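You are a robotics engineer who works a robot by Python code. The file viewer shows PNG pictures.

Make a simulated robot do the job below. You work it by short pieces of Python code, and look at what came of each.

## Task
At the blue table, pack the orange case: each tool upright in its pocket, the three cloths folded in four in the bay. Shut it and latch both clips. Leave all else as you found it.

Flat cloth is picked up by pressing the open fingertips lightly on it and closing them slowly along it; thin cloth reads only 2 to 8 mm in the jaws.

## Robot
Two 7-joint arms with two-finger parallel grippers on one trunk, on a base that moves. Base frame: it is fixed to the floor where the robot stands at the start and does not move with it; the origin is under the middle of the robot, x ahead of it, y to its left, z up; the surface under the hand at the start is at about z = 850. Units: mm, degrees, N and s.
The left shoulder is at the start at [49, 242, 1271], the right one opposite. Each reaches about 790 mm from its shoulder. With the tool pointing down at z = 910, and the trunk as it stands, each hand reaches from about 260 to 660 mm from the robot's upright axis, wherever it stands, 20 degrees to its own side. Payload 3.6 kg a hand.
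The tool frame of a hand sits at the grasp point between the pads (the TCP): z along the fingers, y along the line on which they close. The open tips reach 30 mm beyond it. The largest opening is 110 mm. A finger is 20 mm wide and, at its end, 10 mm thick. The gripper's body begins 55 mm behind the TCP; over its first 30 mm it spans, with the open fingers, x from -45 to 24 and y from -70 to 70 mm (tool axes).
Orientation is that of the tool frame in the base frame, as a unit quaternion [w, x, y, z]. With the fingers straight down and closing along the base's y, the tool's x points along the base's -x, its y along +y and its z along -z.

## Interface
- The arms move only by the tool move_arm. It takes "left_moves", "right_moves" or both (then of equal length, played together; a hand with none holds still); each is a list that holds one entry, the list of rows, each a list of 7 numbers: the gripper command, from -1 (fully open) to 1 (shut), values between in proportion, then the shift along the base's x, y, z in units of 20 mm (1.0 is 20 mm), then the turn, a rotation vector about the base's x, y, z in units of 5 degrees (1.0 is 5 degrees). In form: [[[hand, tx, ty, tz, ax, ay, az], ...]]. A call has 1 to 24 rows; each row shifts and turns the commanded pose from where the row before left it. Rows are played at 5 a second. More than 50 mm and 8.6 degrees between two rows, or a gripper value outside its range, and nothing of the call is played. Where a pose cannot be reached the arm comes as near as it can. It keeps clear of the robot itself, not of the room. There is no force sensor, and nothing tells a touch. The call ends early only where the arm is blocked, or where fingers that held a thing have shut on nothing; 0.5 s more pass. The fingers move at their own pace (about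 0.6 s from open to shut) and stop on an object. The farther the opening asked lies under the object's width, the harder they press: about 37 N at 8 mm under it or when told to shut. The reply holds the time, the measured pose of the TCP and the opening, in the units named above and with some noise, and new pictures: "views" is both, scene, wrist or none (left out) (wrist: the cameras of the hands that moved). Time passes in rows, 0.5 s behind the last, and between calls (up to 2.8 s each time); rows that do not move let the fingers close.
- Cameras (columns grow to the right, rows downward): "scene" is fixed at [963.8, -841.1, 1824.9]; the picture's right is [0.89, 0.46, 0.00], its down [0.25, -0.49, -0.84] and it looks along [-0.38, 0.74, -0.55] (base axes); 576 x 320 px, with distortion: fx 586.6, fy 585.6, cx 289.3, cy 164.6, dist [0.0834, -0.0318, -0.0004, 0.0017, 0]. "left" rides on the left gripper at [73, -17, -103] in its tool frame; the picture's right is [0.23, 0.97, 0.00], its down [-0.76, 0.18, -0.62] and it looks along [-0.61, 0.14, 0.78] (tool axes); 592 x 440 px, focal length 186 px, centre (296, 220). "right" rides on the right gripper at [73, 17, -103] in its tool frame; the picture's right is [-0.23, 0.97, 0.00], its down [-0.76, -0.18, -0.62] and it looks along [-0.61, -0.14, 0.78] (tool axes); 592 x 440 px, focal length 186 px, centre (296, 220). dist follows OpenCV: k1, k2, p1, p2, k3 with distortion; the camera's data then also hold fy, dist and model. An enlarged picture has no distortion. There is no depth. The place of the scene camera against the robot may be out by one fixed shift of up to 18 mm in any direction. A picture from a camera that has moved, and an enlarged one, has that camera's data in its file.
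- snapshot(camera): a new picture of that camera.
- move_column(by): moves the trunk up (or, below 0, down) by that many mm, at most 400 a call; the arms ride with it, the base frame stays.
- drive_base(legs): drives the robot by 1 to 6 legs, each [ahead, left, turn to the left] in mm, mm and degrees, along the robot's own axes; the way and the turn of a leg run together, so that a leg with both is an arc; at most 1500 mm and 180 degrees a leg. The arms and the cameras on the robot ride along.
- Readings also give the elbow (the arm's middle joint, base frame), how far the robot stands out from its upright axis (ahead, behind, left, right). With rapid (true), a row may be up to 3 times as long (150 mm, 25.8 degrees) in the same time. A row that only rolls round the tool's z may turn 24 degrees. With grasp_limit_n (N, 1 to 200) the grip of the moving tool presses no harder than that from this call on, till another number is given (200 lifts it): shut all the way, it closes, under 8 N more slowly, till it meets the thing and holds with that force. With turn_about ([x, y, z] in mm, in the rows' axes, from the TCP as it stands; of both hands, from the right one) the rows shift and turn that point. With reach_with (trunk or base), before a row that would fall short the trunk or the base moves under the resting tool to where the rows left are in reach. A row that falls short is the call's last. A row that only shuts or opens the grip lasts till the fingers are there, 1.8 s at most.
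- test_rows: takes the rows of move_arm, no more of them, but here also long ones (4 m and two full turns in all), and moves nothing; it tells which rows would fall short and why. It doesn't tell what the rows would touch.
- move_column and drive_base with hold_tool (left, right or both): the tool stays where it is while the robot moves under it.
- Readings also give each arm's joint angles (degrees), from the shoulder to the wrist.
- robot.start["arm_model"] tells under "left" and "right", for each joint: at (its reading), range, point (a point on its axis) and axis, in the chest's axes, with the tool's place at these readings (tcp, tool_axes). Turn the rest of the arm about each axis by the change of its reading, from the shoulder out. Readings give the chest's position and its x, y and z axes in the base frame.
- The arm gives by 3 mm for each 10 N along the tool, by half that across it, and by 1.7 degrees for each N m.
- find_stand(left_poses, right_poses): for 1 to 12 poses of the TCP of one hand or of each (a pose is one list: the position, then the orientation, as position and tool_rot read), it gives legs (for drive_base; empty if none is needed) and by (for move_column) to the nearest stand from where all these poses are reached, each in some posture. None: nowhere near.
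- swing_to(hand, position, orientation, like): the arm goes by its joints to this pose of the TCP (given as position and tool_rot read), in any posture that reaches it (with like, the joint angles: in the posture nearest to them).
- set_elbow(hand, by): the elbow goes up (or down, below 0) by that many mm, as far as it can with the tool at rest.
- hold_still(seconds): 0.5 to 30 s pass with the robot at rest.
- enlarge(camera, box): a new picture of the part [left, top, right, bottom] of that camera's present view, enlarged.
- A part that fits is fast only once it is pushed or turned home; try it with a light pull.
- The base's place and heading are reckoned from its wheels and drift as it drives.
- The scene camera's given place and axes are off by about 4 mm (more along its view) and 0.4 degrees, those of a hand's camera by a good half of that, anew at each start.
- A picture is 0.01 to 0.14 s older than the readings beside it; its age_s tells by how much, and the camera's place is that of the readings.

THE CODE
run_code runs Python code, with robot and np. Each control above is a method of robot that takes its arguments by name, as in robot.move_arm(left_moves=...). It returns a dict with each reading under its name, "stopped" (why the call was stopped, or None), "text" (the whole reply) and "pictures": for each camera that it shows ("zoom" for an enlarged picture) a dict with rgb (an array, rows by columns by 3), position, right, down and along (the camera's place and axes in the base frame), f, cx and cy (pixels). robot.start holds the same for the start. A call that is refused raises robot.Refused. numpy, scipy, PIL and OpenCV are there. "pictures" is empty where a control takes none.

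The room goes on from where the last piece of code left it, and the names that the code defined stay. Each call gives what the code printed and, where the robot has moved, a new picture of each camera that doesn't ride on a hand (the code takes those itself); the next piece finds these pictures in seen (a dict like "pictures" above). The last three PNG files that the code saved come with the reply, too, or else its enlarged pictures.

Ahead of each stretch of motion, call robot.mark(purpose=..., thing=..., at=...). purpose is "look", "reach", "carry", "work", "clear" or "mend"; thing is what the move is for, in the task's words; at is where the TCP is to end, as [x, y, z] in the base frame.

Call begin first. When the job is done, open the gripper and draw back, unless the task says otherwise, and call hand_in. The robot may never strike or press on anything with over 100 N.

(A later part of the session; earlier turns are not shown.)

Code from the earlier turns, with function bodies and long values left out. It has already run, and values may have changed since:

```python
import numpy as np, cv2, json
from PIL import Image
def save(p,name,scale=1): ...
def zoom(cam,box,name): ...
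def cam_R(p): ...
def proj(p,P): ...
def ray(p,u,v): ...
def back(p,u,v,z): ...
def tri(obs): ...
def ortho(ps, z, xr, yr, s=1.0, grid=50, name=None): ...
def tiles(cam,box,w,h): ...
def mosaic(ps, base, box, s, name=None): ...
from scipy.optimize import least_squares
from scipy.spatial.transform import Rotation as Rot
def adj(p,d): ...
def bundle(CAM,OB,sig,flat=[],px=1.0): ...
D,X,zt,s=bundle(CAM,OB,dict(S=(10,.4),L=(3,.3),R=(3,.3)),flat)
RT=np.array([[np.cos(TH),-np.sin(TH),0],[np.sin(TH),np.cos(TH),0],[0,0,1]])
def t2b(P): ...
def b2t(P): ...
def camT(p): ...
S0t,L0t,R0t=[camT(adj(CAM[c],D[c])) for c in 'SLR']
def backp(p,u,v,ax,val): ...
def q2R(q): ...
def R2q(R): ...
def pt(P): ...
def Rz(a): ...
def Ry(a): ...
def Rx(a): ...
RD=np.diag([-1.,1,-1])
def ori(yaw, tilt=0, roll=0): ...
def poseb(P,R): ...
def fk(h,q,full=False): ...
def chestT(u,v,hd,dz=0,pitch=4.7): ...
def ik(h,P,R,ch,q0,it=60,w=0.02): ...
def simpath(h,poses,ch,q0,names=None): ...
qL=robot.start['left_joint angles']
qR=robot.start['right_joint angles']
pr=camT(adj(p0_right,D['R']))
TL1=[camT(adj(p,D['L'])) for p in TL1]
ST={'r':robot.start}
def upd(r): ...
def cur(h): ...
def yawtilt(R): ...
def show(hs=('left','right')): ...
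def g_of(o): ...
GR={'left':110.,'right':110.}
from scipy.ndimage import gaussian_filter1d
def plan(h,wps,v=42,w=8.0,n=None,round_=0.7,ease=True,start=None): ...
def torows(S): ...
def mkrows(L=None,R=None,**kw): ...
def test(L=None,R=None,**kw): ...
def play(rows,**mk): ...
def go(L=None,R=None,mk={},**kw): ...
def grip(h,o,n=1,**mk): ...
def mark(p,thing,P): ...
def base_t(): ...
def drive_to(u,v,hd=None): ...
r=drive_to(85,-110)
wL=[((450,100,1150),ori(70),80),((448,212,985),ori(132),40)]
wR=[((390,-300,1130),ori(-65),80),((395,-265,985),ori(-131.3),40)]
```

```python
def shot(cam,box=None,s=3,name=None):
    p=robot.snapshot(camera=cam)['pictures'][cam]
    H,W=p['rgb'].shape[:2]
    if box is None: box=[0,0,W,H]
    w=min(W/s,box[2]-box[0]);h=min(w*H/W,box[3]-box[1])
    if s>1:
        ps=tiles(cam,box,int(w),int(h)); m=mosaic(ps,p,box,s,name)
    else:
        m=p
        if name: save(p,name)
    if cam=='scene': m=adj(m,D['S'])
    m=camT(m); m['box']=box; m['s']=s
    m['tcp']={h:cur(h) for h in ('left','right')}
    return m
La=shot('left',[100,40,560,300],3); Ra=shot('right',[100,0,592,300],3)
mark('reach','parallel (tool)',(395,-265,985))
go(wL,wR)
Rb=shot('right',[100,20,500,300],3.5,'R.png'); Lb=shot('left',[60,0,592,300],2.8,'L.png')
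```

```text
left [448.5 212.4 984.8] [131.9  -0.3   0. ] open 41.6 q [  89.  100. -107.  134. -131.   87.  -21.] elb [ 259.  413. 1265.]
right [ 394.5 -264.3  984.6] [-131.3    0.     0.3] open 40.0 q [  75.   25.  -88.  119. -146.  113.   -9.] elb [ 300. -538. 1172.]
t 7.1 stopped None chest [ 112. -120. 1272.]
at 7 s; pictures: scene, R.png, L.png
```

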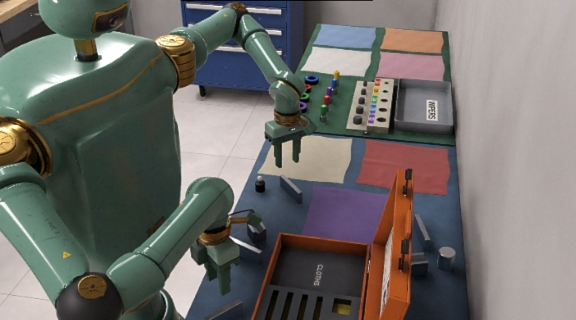

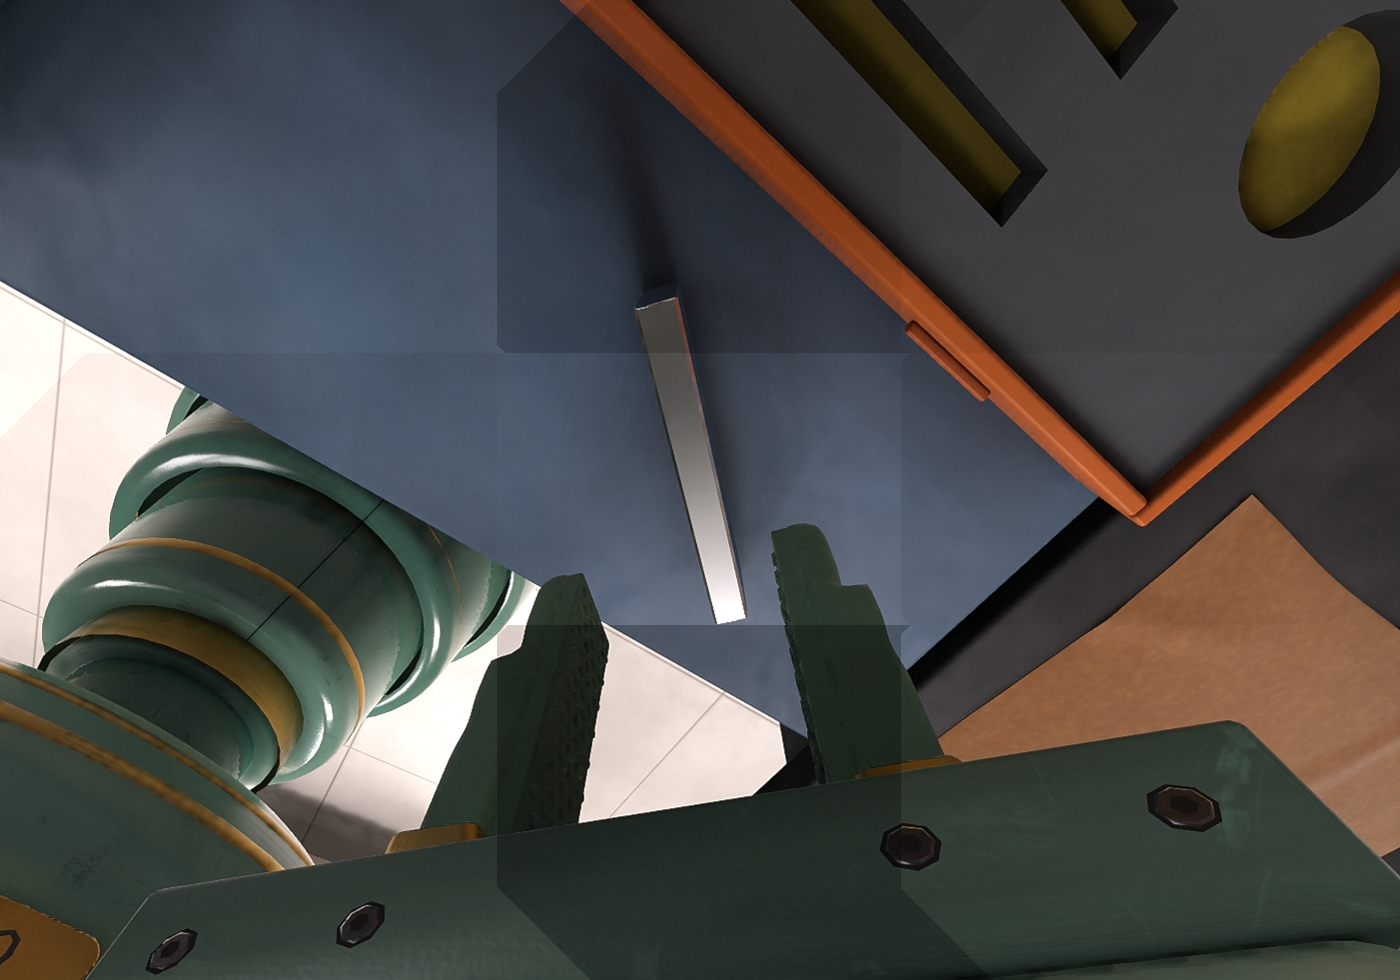

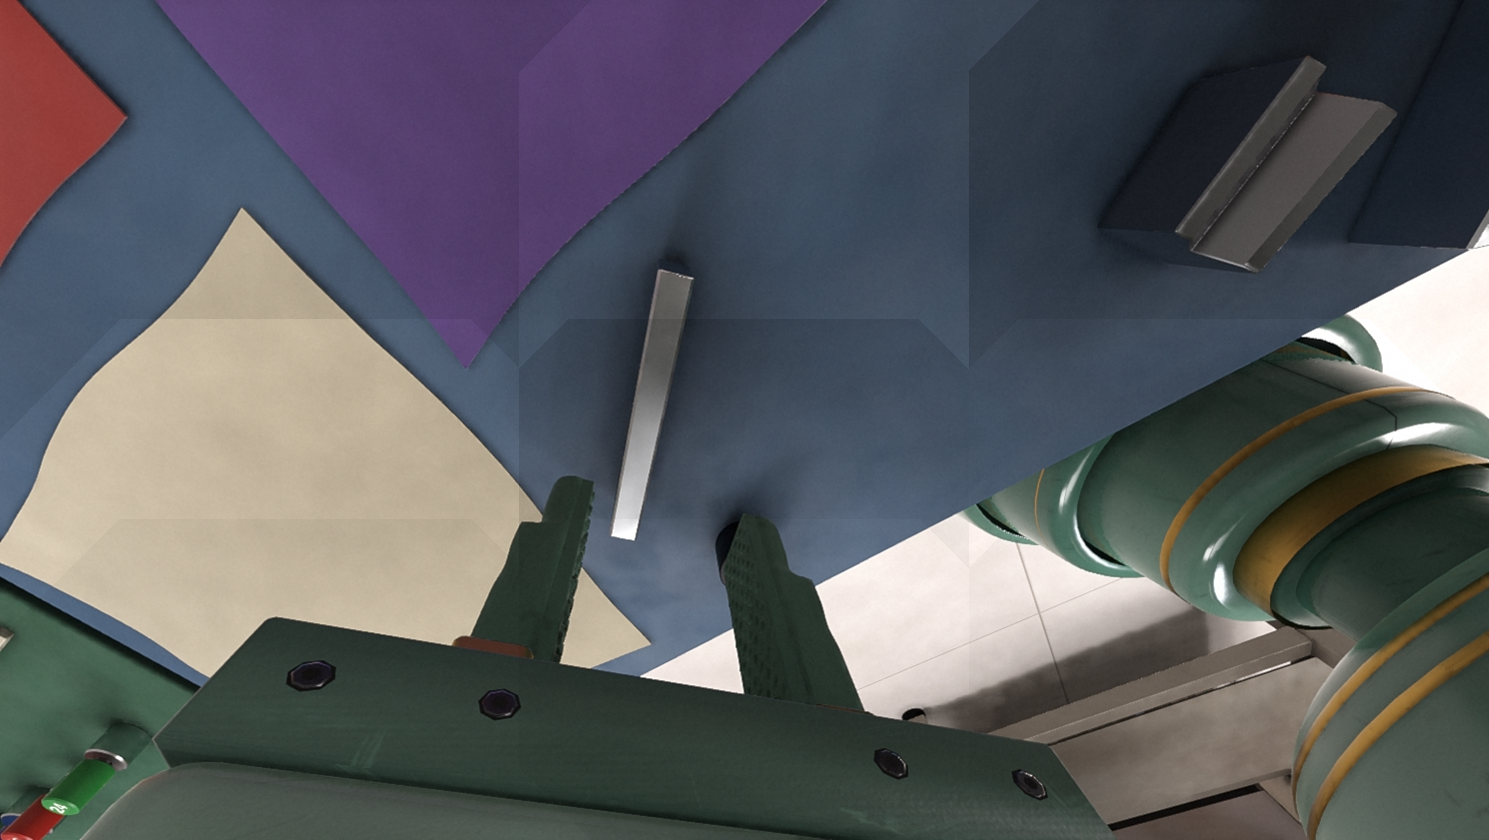

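```python
def mosaic(ps,base,box,s,name=None):
    v={k:base[k] for k in ['position','right','down','along']}
    v['f']=base['f']*s; v['cx']=(base['cx']-box[0])*s; v['cy']=(base['cy']-box[1])*s
    for k in ('position',): v[k]=np.mean([p[k] for p in ps],0)
    M=np.mean([cam_R(p) for p in ps],0); v['right'],v['down'],v['along']=M
    W=int((box[2]-box[0])*s);H=int((box[3]-box[1])*s)
    U,V=np.meshgrid(np.arange(W)+.5,np.arange(H)+.5)
    Dl=np.stack([(U-v['cx'])/v['f'],(V-v['cy'])/v['f'],np.ones_like(U)],-1)
    def warp(p):
        q=dict(p); q['position']=np.zeros(3); q['right'],q['down'],q['along']=np.eye(3)
        uv,d=proj(q,Dl); h,w=p['rgb'].shape[:2]
        m=np.minimum(np.minimum(uv[...,0],w-uv[...,0]),np.minimum(uv[...,1],h-uv[...,1]))
        return cv2.remap(p['rgb'],(uv[...,0]-0.5).astype(np.float32),(uv[...,1]-0.5).astype(np.float32),cv2.INTER_CUBIC,borderMode=cv2.BORDER_REPLICATE).astype(np.float32),m
    ref,mb=warp(base); acc=np.zeros((H,W,3),np.float32); ws=np.zeros((H,W),np.float32)
    for p in ps:
        im,m=warp(p); sel=(m>2)&(mb>0)&(im.max(-1)<245)&(ref.max(-1)<245)
        if sel.sum()>100: im*=ref[sel].mean(0)/im[sel].mean(0)
        w=np.clip(m,0,25)**2; acc+=im*w[...,None]; ws+=w
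    out=np.where(ws[...,None]>0,acc/np.maximum(ws,1e-6)[...,None],ref)
    v['rgb']=np.clip(out,0,255).astype(np.uint8)
    if name: Image.fromarray(v['rgb']).save(name)
    return v
def gam(im,g=0.6): return (255*(im/255.)**g).astype(np.uint8)
def barfit(p,uvs,z):
    P=np.array([back(p,*uv,z) for uv in uvs]); a=(P[0]+P[1])/2; b=(P[2]+P[3])/2
    d=a-b; return ((a+b)/2).round(1),'len %.1f'%np.linalg.norm(d),'w %.1f %.1f'%(np.linalg.norm(P[0]-P[1]),np.linalg.norm(P[2]-P[3])),'ang %.1f'%np.degrees(np.arctan2(d[1],d[0]))
Cuv=[(637,310),(678,297),(746,617),(717,624)]; Auv=[(658,270),(693,277),(635,540),(612,537)]
for z in (886,890,894): print(z,barfit(Rb,Cuv,z),barfit(Lb,Auv,z))
print('slot corners',[back(Rb,*uv,893).round(1) for uv in [(1001,227),(1047,170),(1120,79),(1178,8)]])
print('rim',back(Rb,1143,527,898).round(1))
print('cloth',[back(Lb,*uv,854).round(1) for uv in [(468,368),(242,208),(127,118),(652,644)]])
Image.fromarray(Ra['rgb']).save('R.png');Image.fromarray(La['rgb']).save('L.png')
```

```text
886 (array([ 398.5, -268.4,  886. ]), 'len 101.6', 'w 11.4 10.8', 'ang 49.2') (array([458.4, 212.2, 886. ]), 'len 100.2', 'w 11.6 10.2', 'ang -47.3')
890 (array([ 399.6, -267.4,  890. ]), 'len 99.6', 'w 11.2 10.6', 'ang 49.2') (array([459.4, 211.4, 890. ]), 'len 98.2', 'w 11.3 10.0', 'ang -47.3')
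894 (array([ 400.7, -266.5,  894. ]), 'len 97.6', 'w 11.0 10.3', 'ang 49.2') (array([460.5, 210.6, 894. ]), 'len 96.2', 'w 11.1 9.8', 'ang -47.3')
slot corners [array([ 494.3, -288.7,  893. ]), array([ 507.4, -288.6,  893. ]), array([ 526.1, -288.3,  893. ]), array([ 539.3, -288.3,  893. ])]
rim [ 470.9 -385.   898. ]
cloth [array([512. , 265.2, 854. ]), array([593.6, 290.6, 854. ]), array([627.3, 298.5, 854. ]), array([344.4, 291.5, 854. ])]
at 7 s; pictures: R.png, L.png
```

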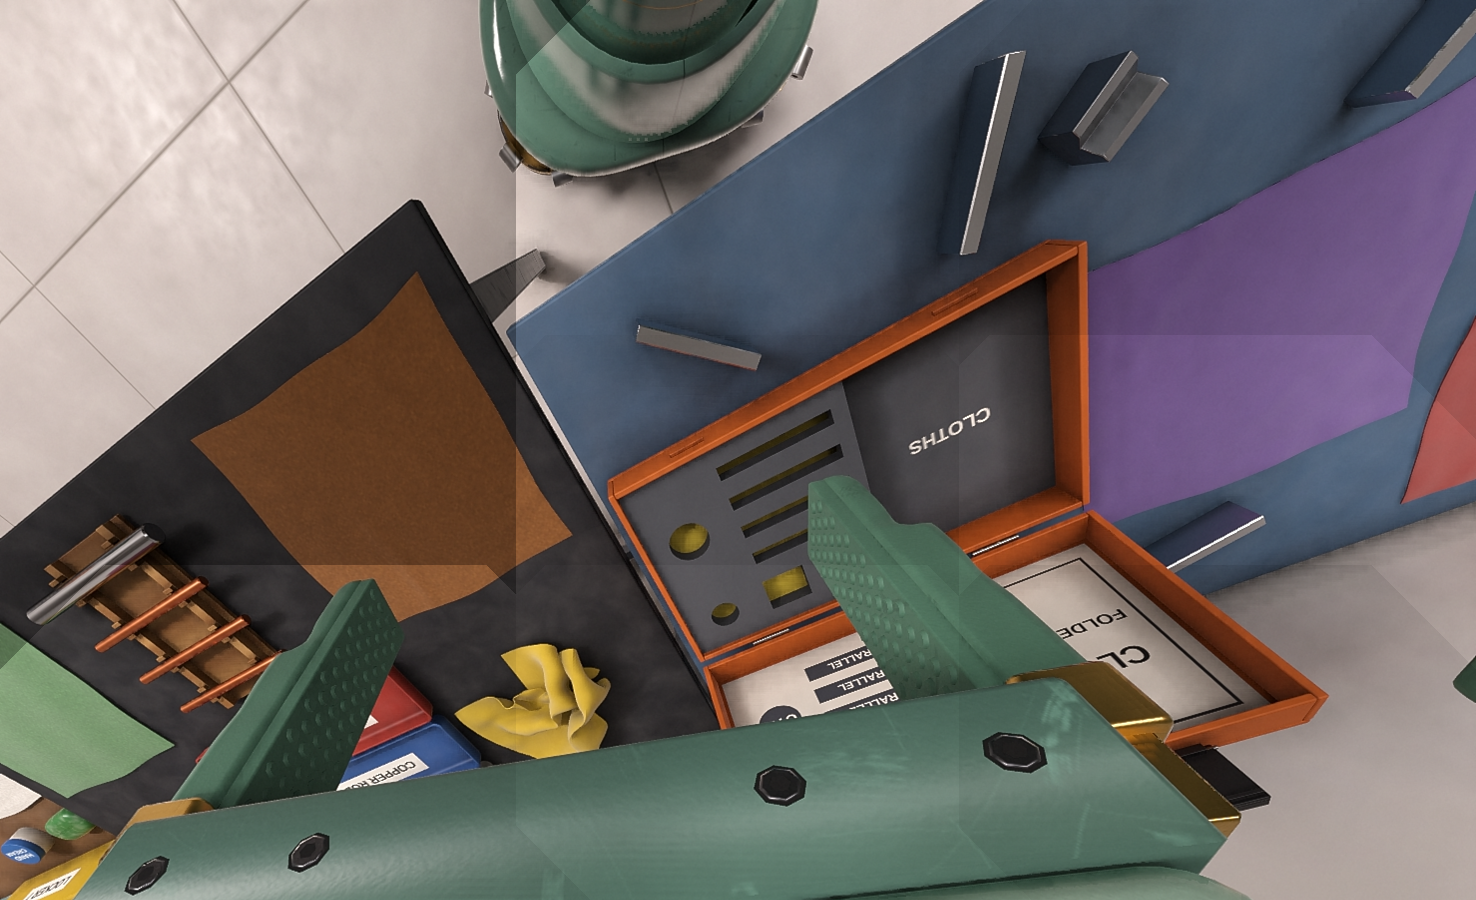

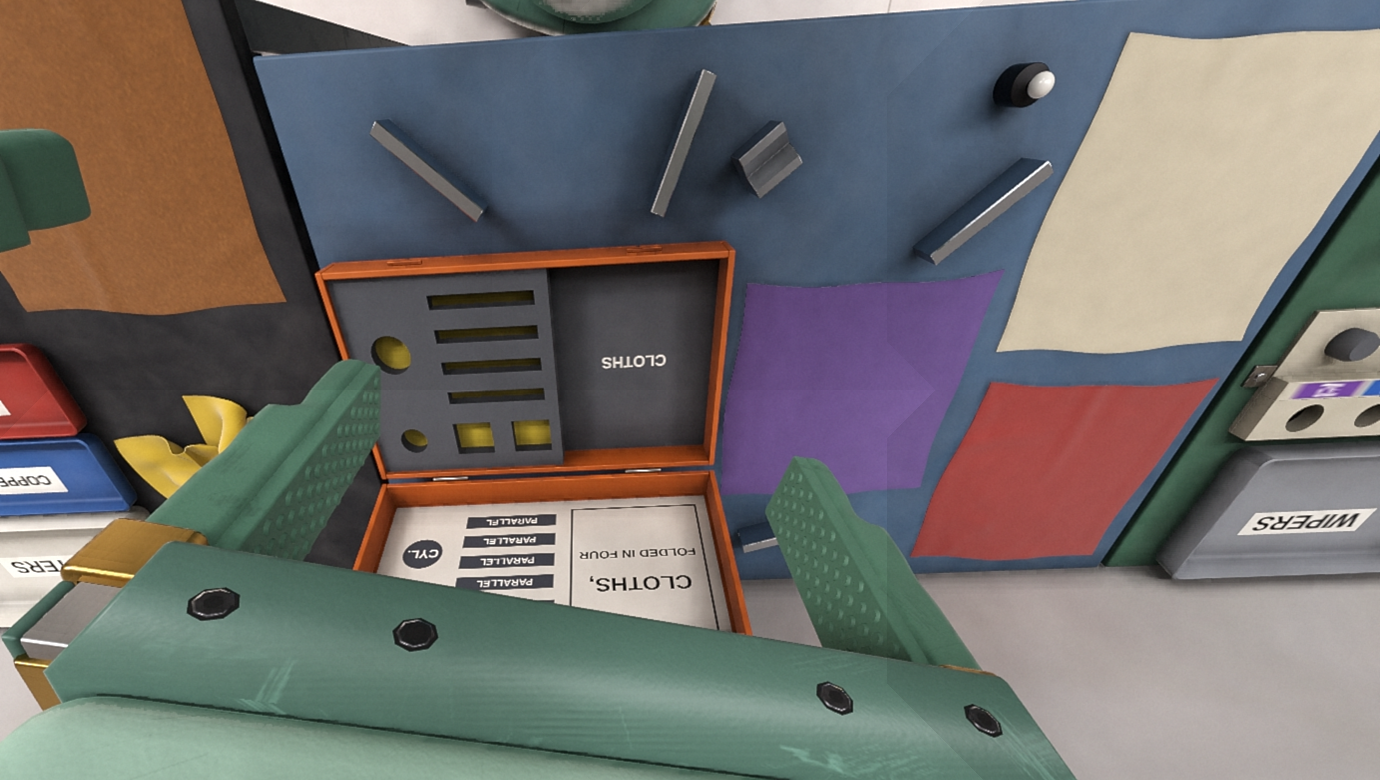

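```python
def draw(p,segs,name,crop=None,k=1,g=0.6,cols=None):
    im=gam(p['rgb'],g)
    if crop is None: crop=[0,0,im.shape[1],im.shape[0]]
    im=np.ascontiguousarray(im[crop[1]:crop[3],crop[0]:crop[2]])
    im=cv2.resize(im,None,fx=k,fy=k,interpolation=cv2.INTER_CUBIC)
    for i,sg in enumerate(segs):
        uv,d=proj(p,np.array(sg,float))
        if (d<=0).any(): continue
        uv=((uv-crop[:2])*k-0.5)*16
        cv2.polylines(im,[uv.round().astype(np.int32)],False,cols[i] if cols else (255,0,0),1,cv2.LINE_AA,4)
    Image.fromarray(im).save(name)
def fingers(h,p,o):
    P,R=p['tcp'][h]; S=[]
    for s in (-1,1):
        S.append([P+R@np.array(x) for x in [(10,s*o/2,-40),(10,s*o/2,30),(-10,s*o/2,30),(-10,s*o/2,-40)]])
        S.append([P+R@np.array(x) for x in [(10,s*o/2,30),(10,s*(o/2+10),30),(10,s*(o/2+10),0)]])
    return S
draw(Rb,fingers('right',Rb,40),'R.png',[400,480,1000,860],2,0.45)
draw(Lb,fingers('left',Lb,41.6),'L.png',[430,440,900,740],2.5,0.45)
for a,b in [((761,355),(637,310)),((758,370),(678,297)),((639,325),(717,624)),((636,339),(746,617)),((722,481),(1047,170)),((716,469),(1001,227))]:
    X_,e=tri([(Ra,*a),(Rb,*b)]);print(X_.round(1),np.round(e,1))
for a,b in [((1004,270),(468,368)),((996,351),(242,208)),((991,382),(127,118)),((1130,32),(652,644)),((936,265),(658,270)),((1053,170),(612,537))]:
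    X_,e=tri([(La,*a),(Lb,*b)]);print(X_.round(1),np.round(e,1))
```

```text
[ 426.1 -225.1  882. ] [1.4 1.4]
[ 435.  -231.7  885. ] [2.1 2.1]
[ 359.8 -302.2  885.3] [1.8 1.8]
[ 367.8 -308.7  884.9] [2.3 2.3]
[ 506.4 -288.7  889.9] [1.9 1.9]
[ 493.8 -289.5  888.2] [1.6 1.6]
[511.6 273.3 835.8] [0.9 0.9]
[600.2 304.5 827.4] [2.9 2.9]
[627.5 300.7 847.2] [3. 3.]
[336.4 297.4 842.9] [0.1 0.1]
[494.2 181.  877.3] [2. 2.]
[423.2 257.7 874.3] [0.1 0.1]
at 7 s; pictures: R.png, L.png
```

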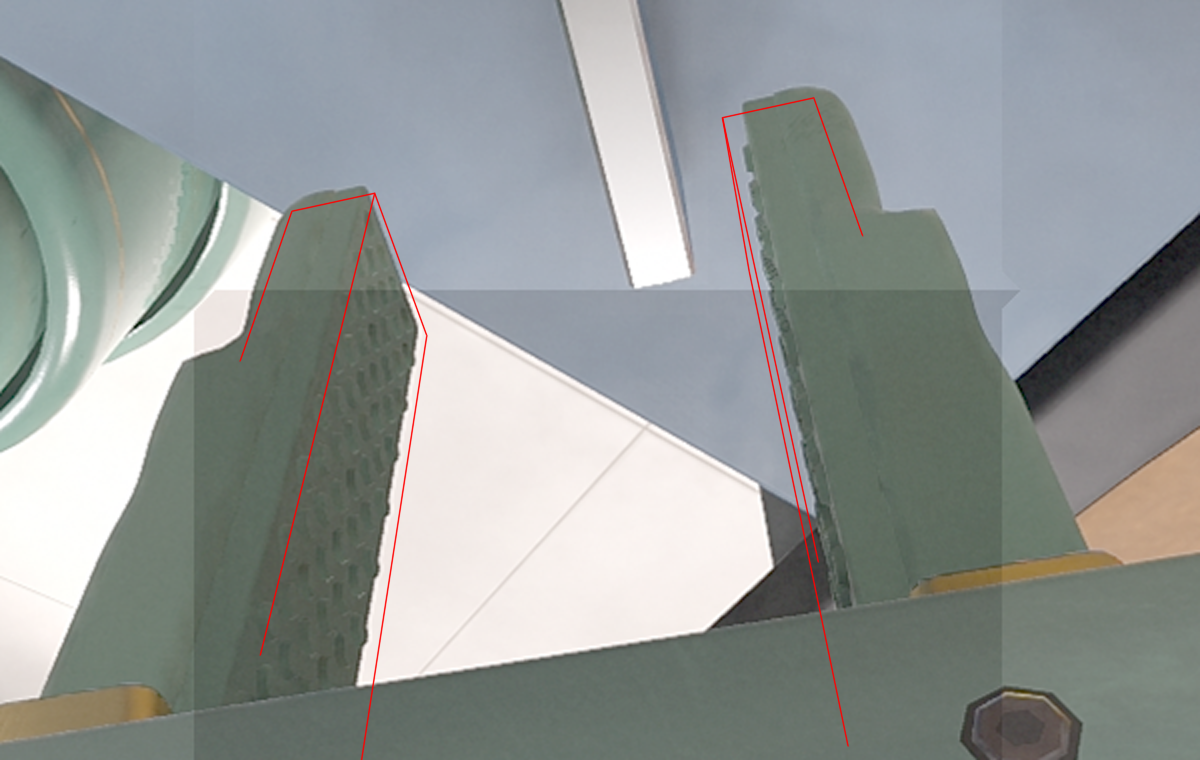

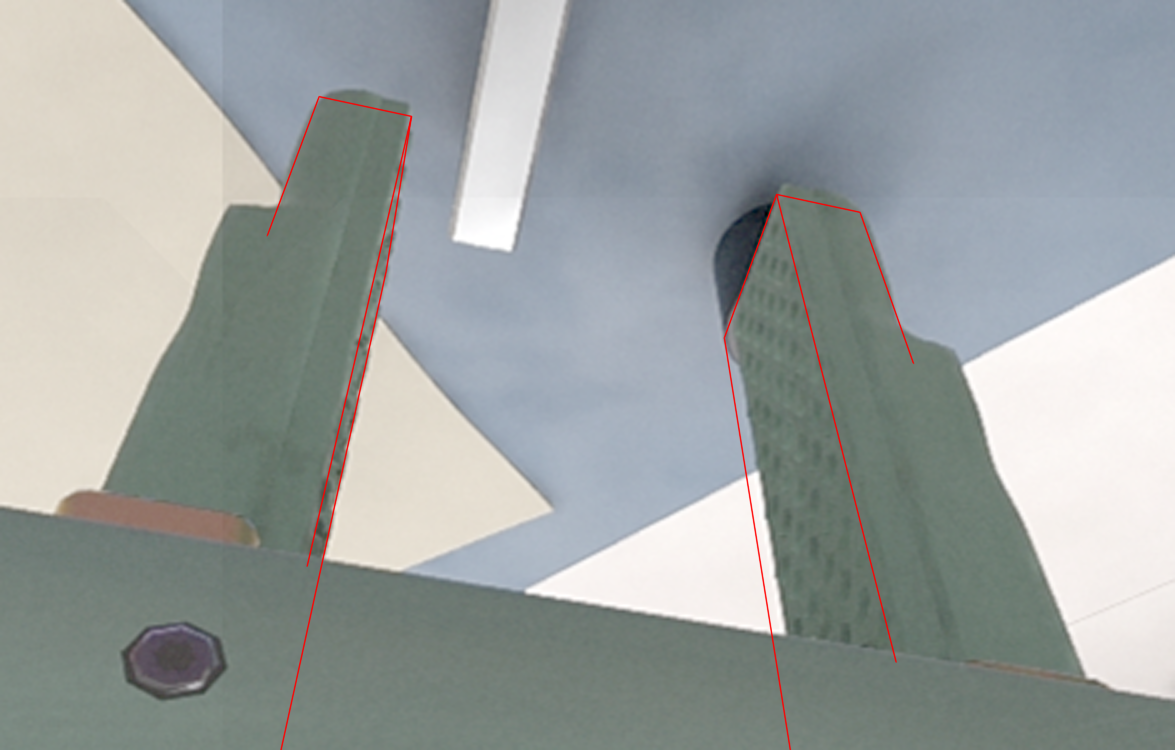

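```python
P=(399.4,-267.6,904)
mark('reach','parallel (tool)',P)
go(R=[((399.4,-267.6,945),ori(-130.8),34,25),(P,None,30,18)])
grip('right',0)
Rc=shot('right',[150,20,450,290],5,'R.png')
```

```text
right [ 399.9 -267.4  904. ] [-1.308e+02  1.000e-01 -2.000e-01] open 30.4 q [  68.   25.  -94.  110. -150.  102.   -9.] elb [ 286. -531. 1135.]
t 8.8 stopped None chest [ 112. -120. 1272.]
right [ 399.3 -267.3  904.3] [-130.8   -0.    -0.3] open 11.6 q [  68.   25.  -94.  110. -150.  102.   -9.] elb [ 286. -531. 1136.]
t 9.8 stopped None chest [ 111. -120. 1272.]
at 10 s; pictures: scene, R.png
```

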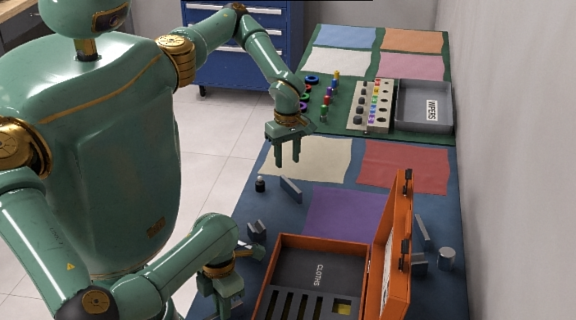

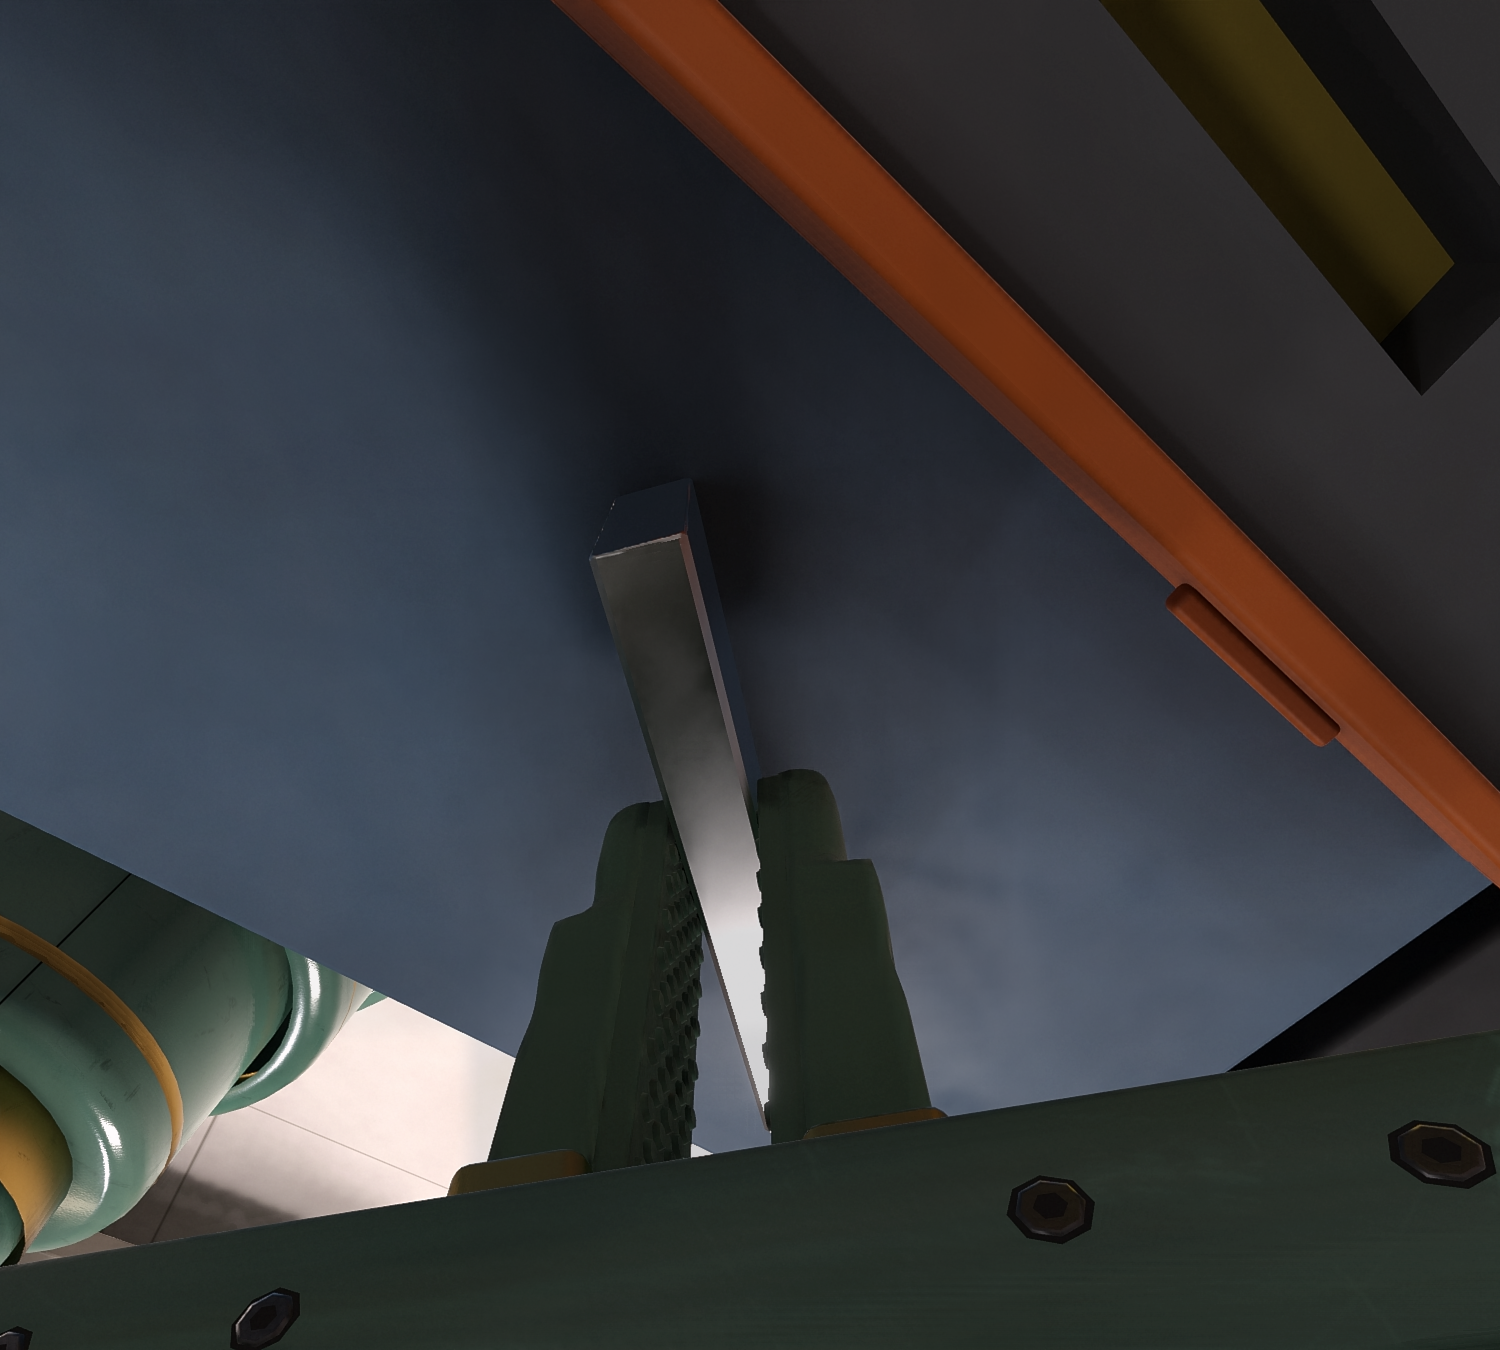

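```python
def boxfit(p,h,obs,dims,x0,sig,fitdims=(0.5,0.3,1.0)):
    # object pose in tool frame; object axes = tool axes at zero; obs: list of (sx,sy,sz,u,v)
    Pt,Rt=p['tcp'][h]
    def f(x):
        Ro=Rot.from_rotvec(np.radians(x[3:6])).as_matrix(); r=[]
        for sx,sy,sz,u,v in obs:
            X=Pt+Rt@(x[:3]+Ro@(np.array([sx,sy,sz])*x[6:9]/2)); r+=list((proj(p,X)[0]-(u,v))/1.5)
        r+=list((x[:6]-x0)/sig)+list((x[6:9]-dims)/fitdims); return np.array(r)
    s=least_squares(f,np.r_[x0,dims]); print('fit',s.x.round(2),'res',np.abs(s.fun[:2*len(obs)]*1.5).max().round(1)); return s.x
xC=boxfit(Rc,'right',[(1,-1,-1,590,557),(1,1,-1,688,532),(1,-1,1,614,500),(1,1,1,692,478),(-1,-1,-1,768,1130)],np.array([99.5,11,36]),np.array([0,0,33,0,0,0.]),np.array([3,3,3,.5,.4,.5]))
for a,b in [((1001,227),(1421,395))]:
    X_,e=tri([(Rb,*a),(Rc,*b)]);print(X_.round(1),np.round(e,1))
P=(597,-238.5,953)
wR=[((402,-267,985),None,0,30),((500,-245,1005),ori(-105),0),((597,-238.5,995),ori(-90),0,30),(P,None,0,18)]
test(R=wR)
```

```text
fit [ 0.33  1.54 31.66  0.73 -0.12 -0.29 99.45 11.6  35.05] res 1.7
[ 494.6 -289.6  890.7] [0.1 0.1]
14 rows: every row is in reach
at 10 s; pictures: scene
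```

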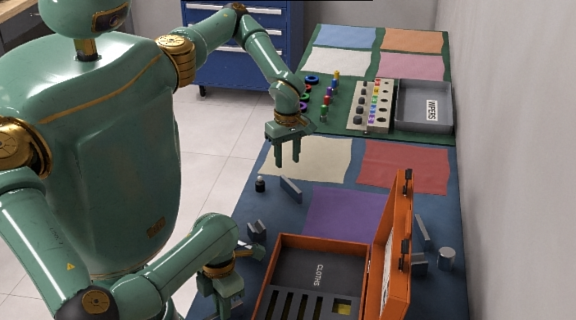

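```python
P=(597,-238.5,950)
wR=[((402,-267,985),None,0,30),((500,-245,1005),ori(-105),0),((597,-238.5,995),ori(-90),0,30),(P,None,0,18)]
mark('carry','parallel to its pocket',(597,-238.5,926))
go(R=wR)
Rd=shot('right',[60,0,520,290],3.3,'R.png')
Rd2=shot('right',[220,60,360,200],6,'R2.png')
```

```text
right [ 597.1 -238.5  950.7] [-90.   -0.1  -0.1] open 11.6 q [  82.   -2.  -95.   53. -126.   94.  -78.] elb [ 365. -402. 1200.]
t 13.5 stopped None chest [ 112. -120. 1272.]
at 14 s; pictures: scene, R.png, R2.png
```

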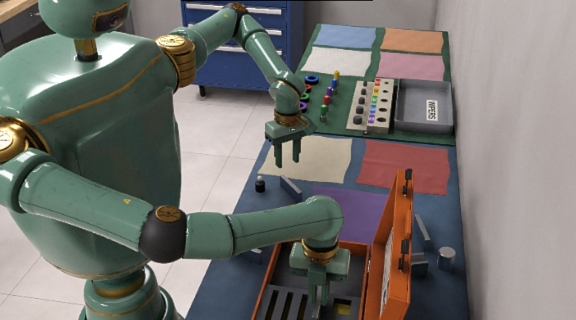

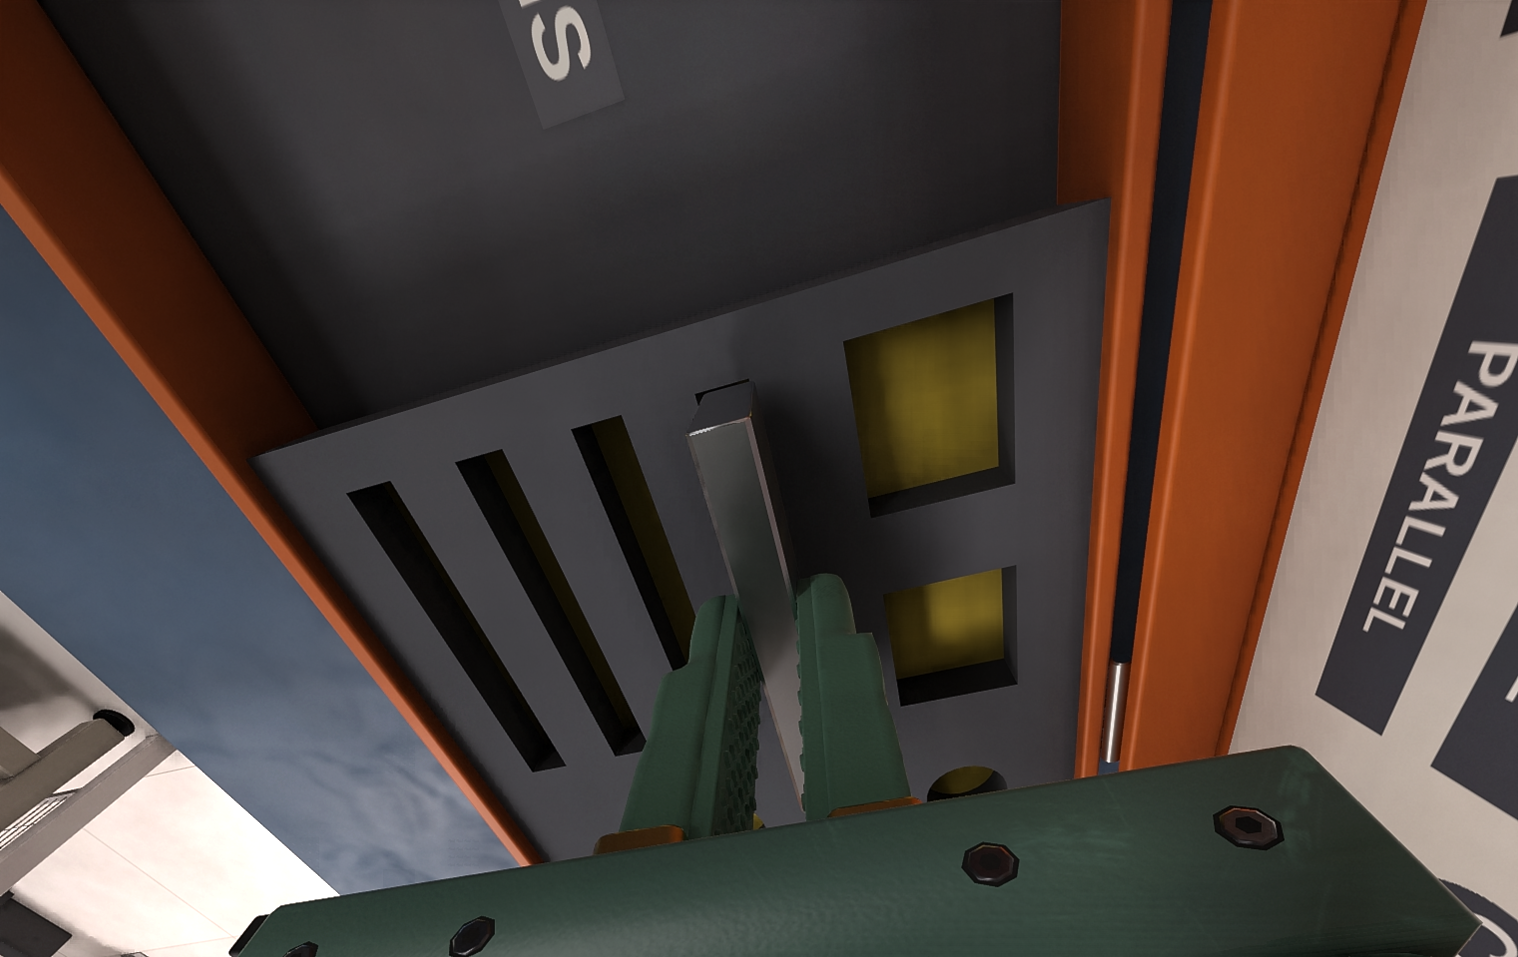

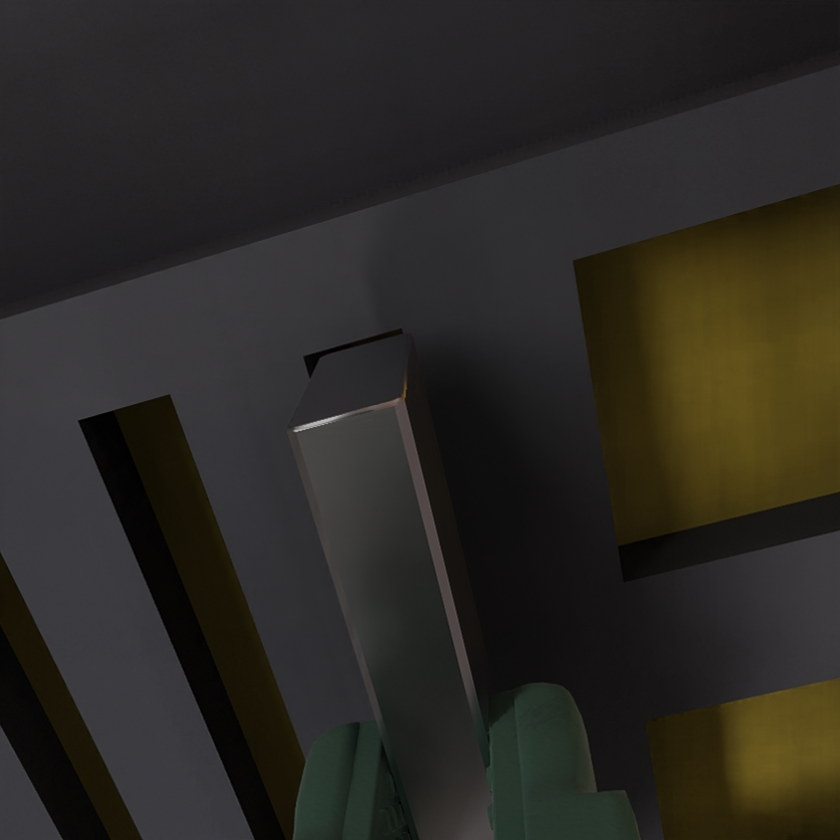

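```python
def model(m):
    # insert frame: origin at centre of nearest slot, top face
    Ls,Ws,pit,su,sw,sl,sv1,sv2=m; M={}
    for i in range(4):
        for nm,a,b in (('nl',-1,1),('fl',1,1),('fr',1,-1),('nr',-1,-1)): M['s%d%s'%(i+1,nm)]=np.array([i*pit+a*Ws/2,b*Ls/2,0])
    for i,sv in enumerate((sv1,sv2)):
        for nm,a,b in (('nl',-1,1),('fl',1,1),('fr',1,-1),('nr',-1,-1)): M['q%d%s'%(i+1,nm)]=np.array([su+a*sw/2,sv+b*sl/2,0])
    return M
ob=dict(s1nl=(347,493),s1fl=(390,481),s1fr=(566,766),s1nr=(532,772),s2nl=(455,462),s2fl=(502,449),s2nr=(614,755),s3nl=(571,429),s3fl=(622,415),s4nl=(695,393),s4fl=(749,379),
 q1nl=(843,341),q1fl=(1013,293),q1fr=(1015,482),q1nr=(870,517),q2nl=(883,595),q2fl=(1016,565),q2fr=(1017,684),q2nr=(901,706))
def T6(x): return x[:3],Rot.from_rotvec(np.radians(x[3:6])).as_matrix()
def f(x):
    t,R=T6(x); M=model(x[6:]); r=[]
    for k,uv in ob.items(): r+=list(proj(Rd,t+R@M[k])[0]-uv)
    r+=list(x[3:5]/0.5)+[(x[8]-32)/0.01]
    return np.array(r)
s=least_squares(f,np.r_[501,-238,892,0,0,0,101,13,32,144,37,41,32,-32.]); print(s.x.round(2),np.abs(s.fun).max().round(2))
MP=s.x[6:]; FO=s.x[:6]
t,R=T6(FO); print('slot4 centre',t+R@np.array([96,0,0]))
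xC2=boxfit(Rd2,'right',[(1,-1,-1,288,431),(1,1,-1,406,399),(1,-1,1,320,356),(1,1,1,413,331),(-1,-1,-1,(805/3.3+60-220)*6,(812/3.3-60)*6)],np.array([99.5,11.6,35]),xC[:6],np.array([3,3,.5,.5,.4,.5]),(0.3,0.2,0.3))
def objworld(p,h,x):
    Pt,Rt=p['tcp'][h]; t,R=T6(x); return Pt+Rt@t,Rt@R
def boxsegs(c,R,d):
    S=[]
    for z in (-1,1): S.append([c+R@(np.array([a,b,z])*d/2) for a,b in ((1,1),(1,-1),(-1,-1),(-1,1),(1,1))])
    for a,b in ((1,1),(1,-1),(-1,-1),(-1,1)): S.append([c+R@(np.array([a,b,z])*d/2) for z in (-1,1)])
    return S
c,Ro=objworld(Rd2,'right',xC2)
print('bottom ends',[(c+Ro@np.array([a*xC2[6]/2,0,xC2[8]/2])).round(2) for a in (1,-1)], yawtilt(Ro))
print('slot ends',[(t+R@np.array([96,a*MP[0]/2,0])).round(2) for a in (1,-1)])
```

```text
[ 5.0022e+02 -2.4143e+02  8.9157e+02 -5.6000e-01 -1.0000e-02  7.4000e-01
  1.0090e+02  1.3210e+01  3.2000e+01  1.4407e+02  3.7410e+01  4.1080e+01
  3.1930e+01 -3.2410e+01] 1.12
slot4 centre [ 596.20893435 -240.19560985  891.58571763]
fit [-0.1   1.91 31.49  0.46  0.25 -0.41 99.51 11.73 35.09] res 1.0
bottom ends [array([ 598.42, -188.72,  901.96]), array([ 599.13, -288.23,  901.36])] [-89.6  -0.3  -0.5]
slot ends [array([ 595.56, -189.75,  891.09]), array([ 596.86, -290.64,  892.08])]
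at 14 s; pictures: none, as the robot has not moved
```

```python
def rel(h,steps,o=None,**mk):
    """steps: list of (du,dv,dz[,rx,ry,rz[,opening]]) in the table frame"""
    rows=[]
    for s in steps:
        s=list(s); oo=s[6] if len(s)>6 else (GR[h] if o is None else o); s=(s+[0,0,0])[:6] if len(s)==3 else s[:6]
        rows.append([g_of(oo)]+[float(x) for x in t2b(s[:3])/20]+[float(x) for x in t2b(s[3:6])/5])
    r=play({h:rows},**mk); show([h]); return r
rel('right',[(-1.8,-1.2,-3,0,0,0.2),(-0.75,-0.55,-3,0,0,0.13),(0,0,-2.5),(0,0,-3),(0,0,-3)])
Re=shot('right',[220,60,420,230],5,'R2.png')
```

```text
right [ 594.3 -238.8  940.9] [-89.5   0.5  -0.1] open 12.0 q [  81.   -2.  -96.   53. -126.   94.  -77.] elb [ 364. -401. 1195.]
t 14.8 stopped None chest [ 112. -120. 1272.]
at 15 s; pictures: scene, R2.png
```

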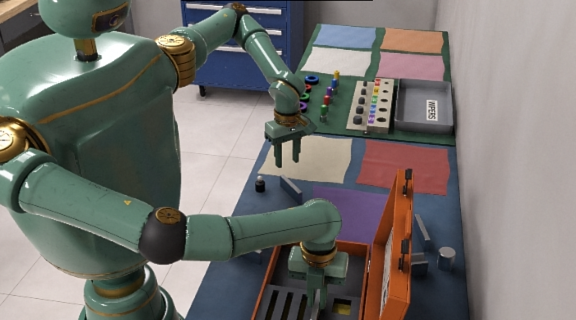

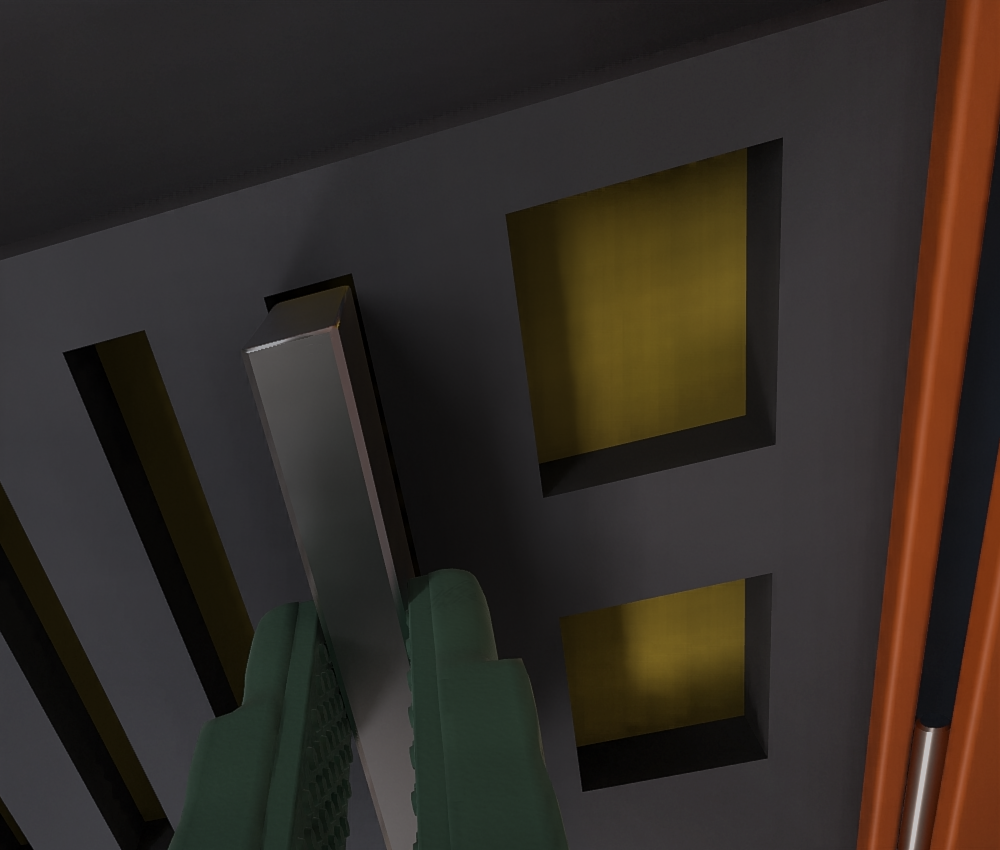

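```python
def foamfit(p,ob,x0,px=1.0,tilt=0.5):
    M=model(MP)
    def f(x):
        t,R=T6(x); r=[]
        for k,uv in ob.items(): r+=list((proj(p,t+R@M[k])[0]-uv)/px)
        return np.array(r+list(x[3:5]/tilt))
    s=least_squares(f,x0); print('foam',s.x.round(2),'res',np.abs(s.fun[:-2]*px).max().round(1)); return s.x
FO=foamfit(Re,dict(s3nl=(62,352),s3fl=(146,330),s4nl=(264,297),s4fl=(352,274),q1nl=(505,214),q1fl=(783,137),q1fr=(775,444),q1nr=(543,497),q2nl=(560,618),q2fl=(772,573),q2fr=(767,758),q2nr=(582,792)),FO)
xC3=boxfit(Re,'right',[(1,-1,-1,243,353),(1,1,-1,340,325),(1,-1,1,272,306),(1,1,1,349,285)],np.array([99.5,11.7,35]),xC2[:6],np.array([3,3,.5,.5,2,.5]),(0.01,0.1,0.1))
def report(p,h,x,FO,i):
    t,R=T6(FO); c,Ro=objworld(p,h,x)
    loc=lambda X:(R.T@(X-t)-np.array([32*i,0,0]))
    print('bottom ends rel slot',[loc(c+Ro@np.array([a*x[6]/2,0,x[8]/2])).round(2) for a in (1,-1)],'slot half',MP[0]/2)
report(Re,'right',xC3,FO,3)
c,Ro=objworld(Re,'right',xC3)
draw(Re,boxsegs(c,Ro,xC3[6:]),'R2.png',[200,230,500,530],3.5,0.5)
```

```text
foam [ 5.0011e+02 -2.4095e+02  8.9151e+02 -4.7000e-01 -6.0000e-02  7.3000e-01] res 1.6
fit [-0.61  2.   31.39  0.36 -2.65 -0.53 99.5  11.75 35.  ] res 1.1
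bottom ends rel slot [array([-0.23, 48.83, -1.89]), array([  0.28, -50.56,   2.72])] slot half 50.4513842088306
at 15 s; pictures: R2.png
```

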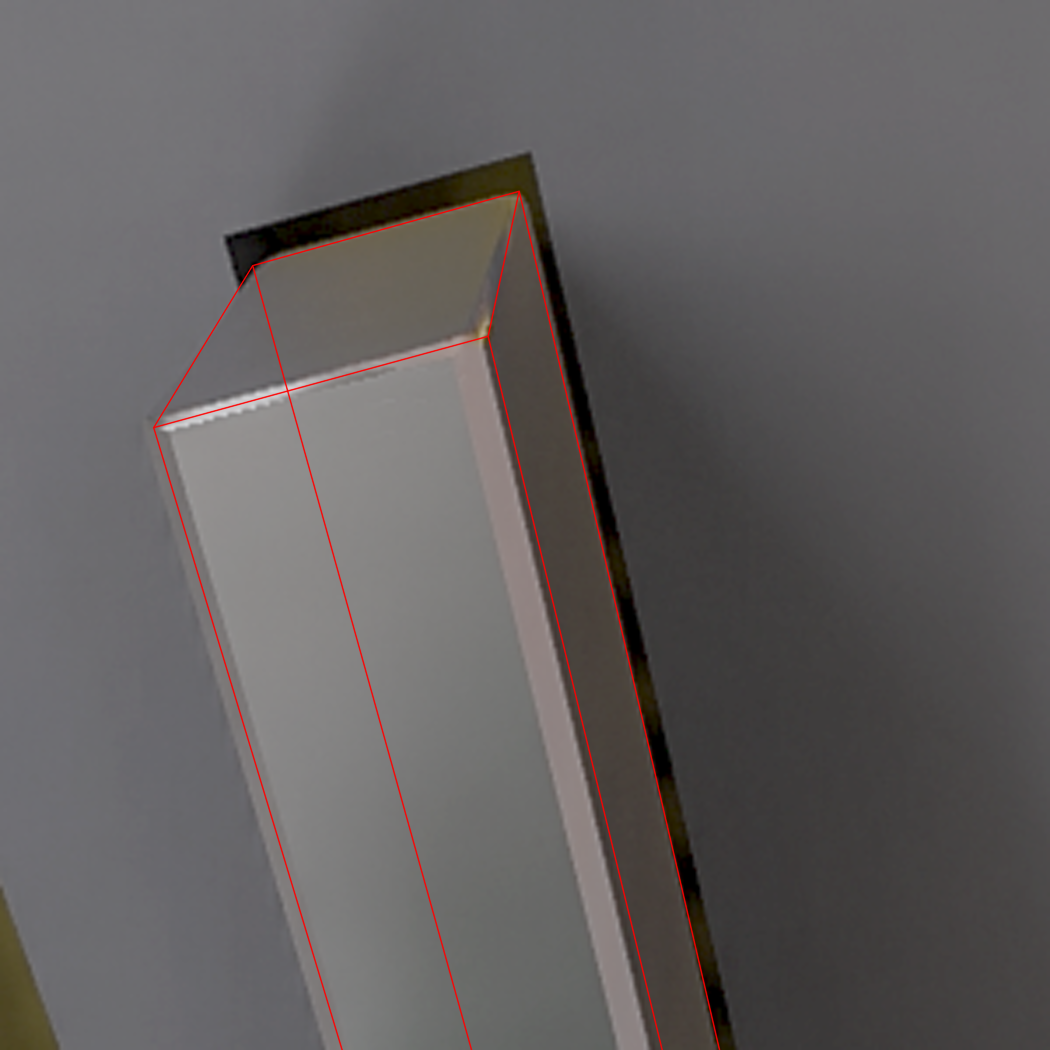

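```python
mark('mend','parallel to its pocket',(594.5,-238,941))
rel('right',[(0,0.6,2.6),(0,1.0,1.8),(0,0.6,0)])
Rf=shot('right',[220,60,420,230],5,'R2.png')
```

```text
right [ 595.  -239.4  941.1] [-89.6   0.1  -0.2] open 11.6 q [  81.   -2.  -96.   53. -126.   94.  -77.] elb [ 364. -401. 1195.]
t 15.5 stopped None chest [ 112. -120. 1272.]
at 16 s; pictures: scene, R2.png
```

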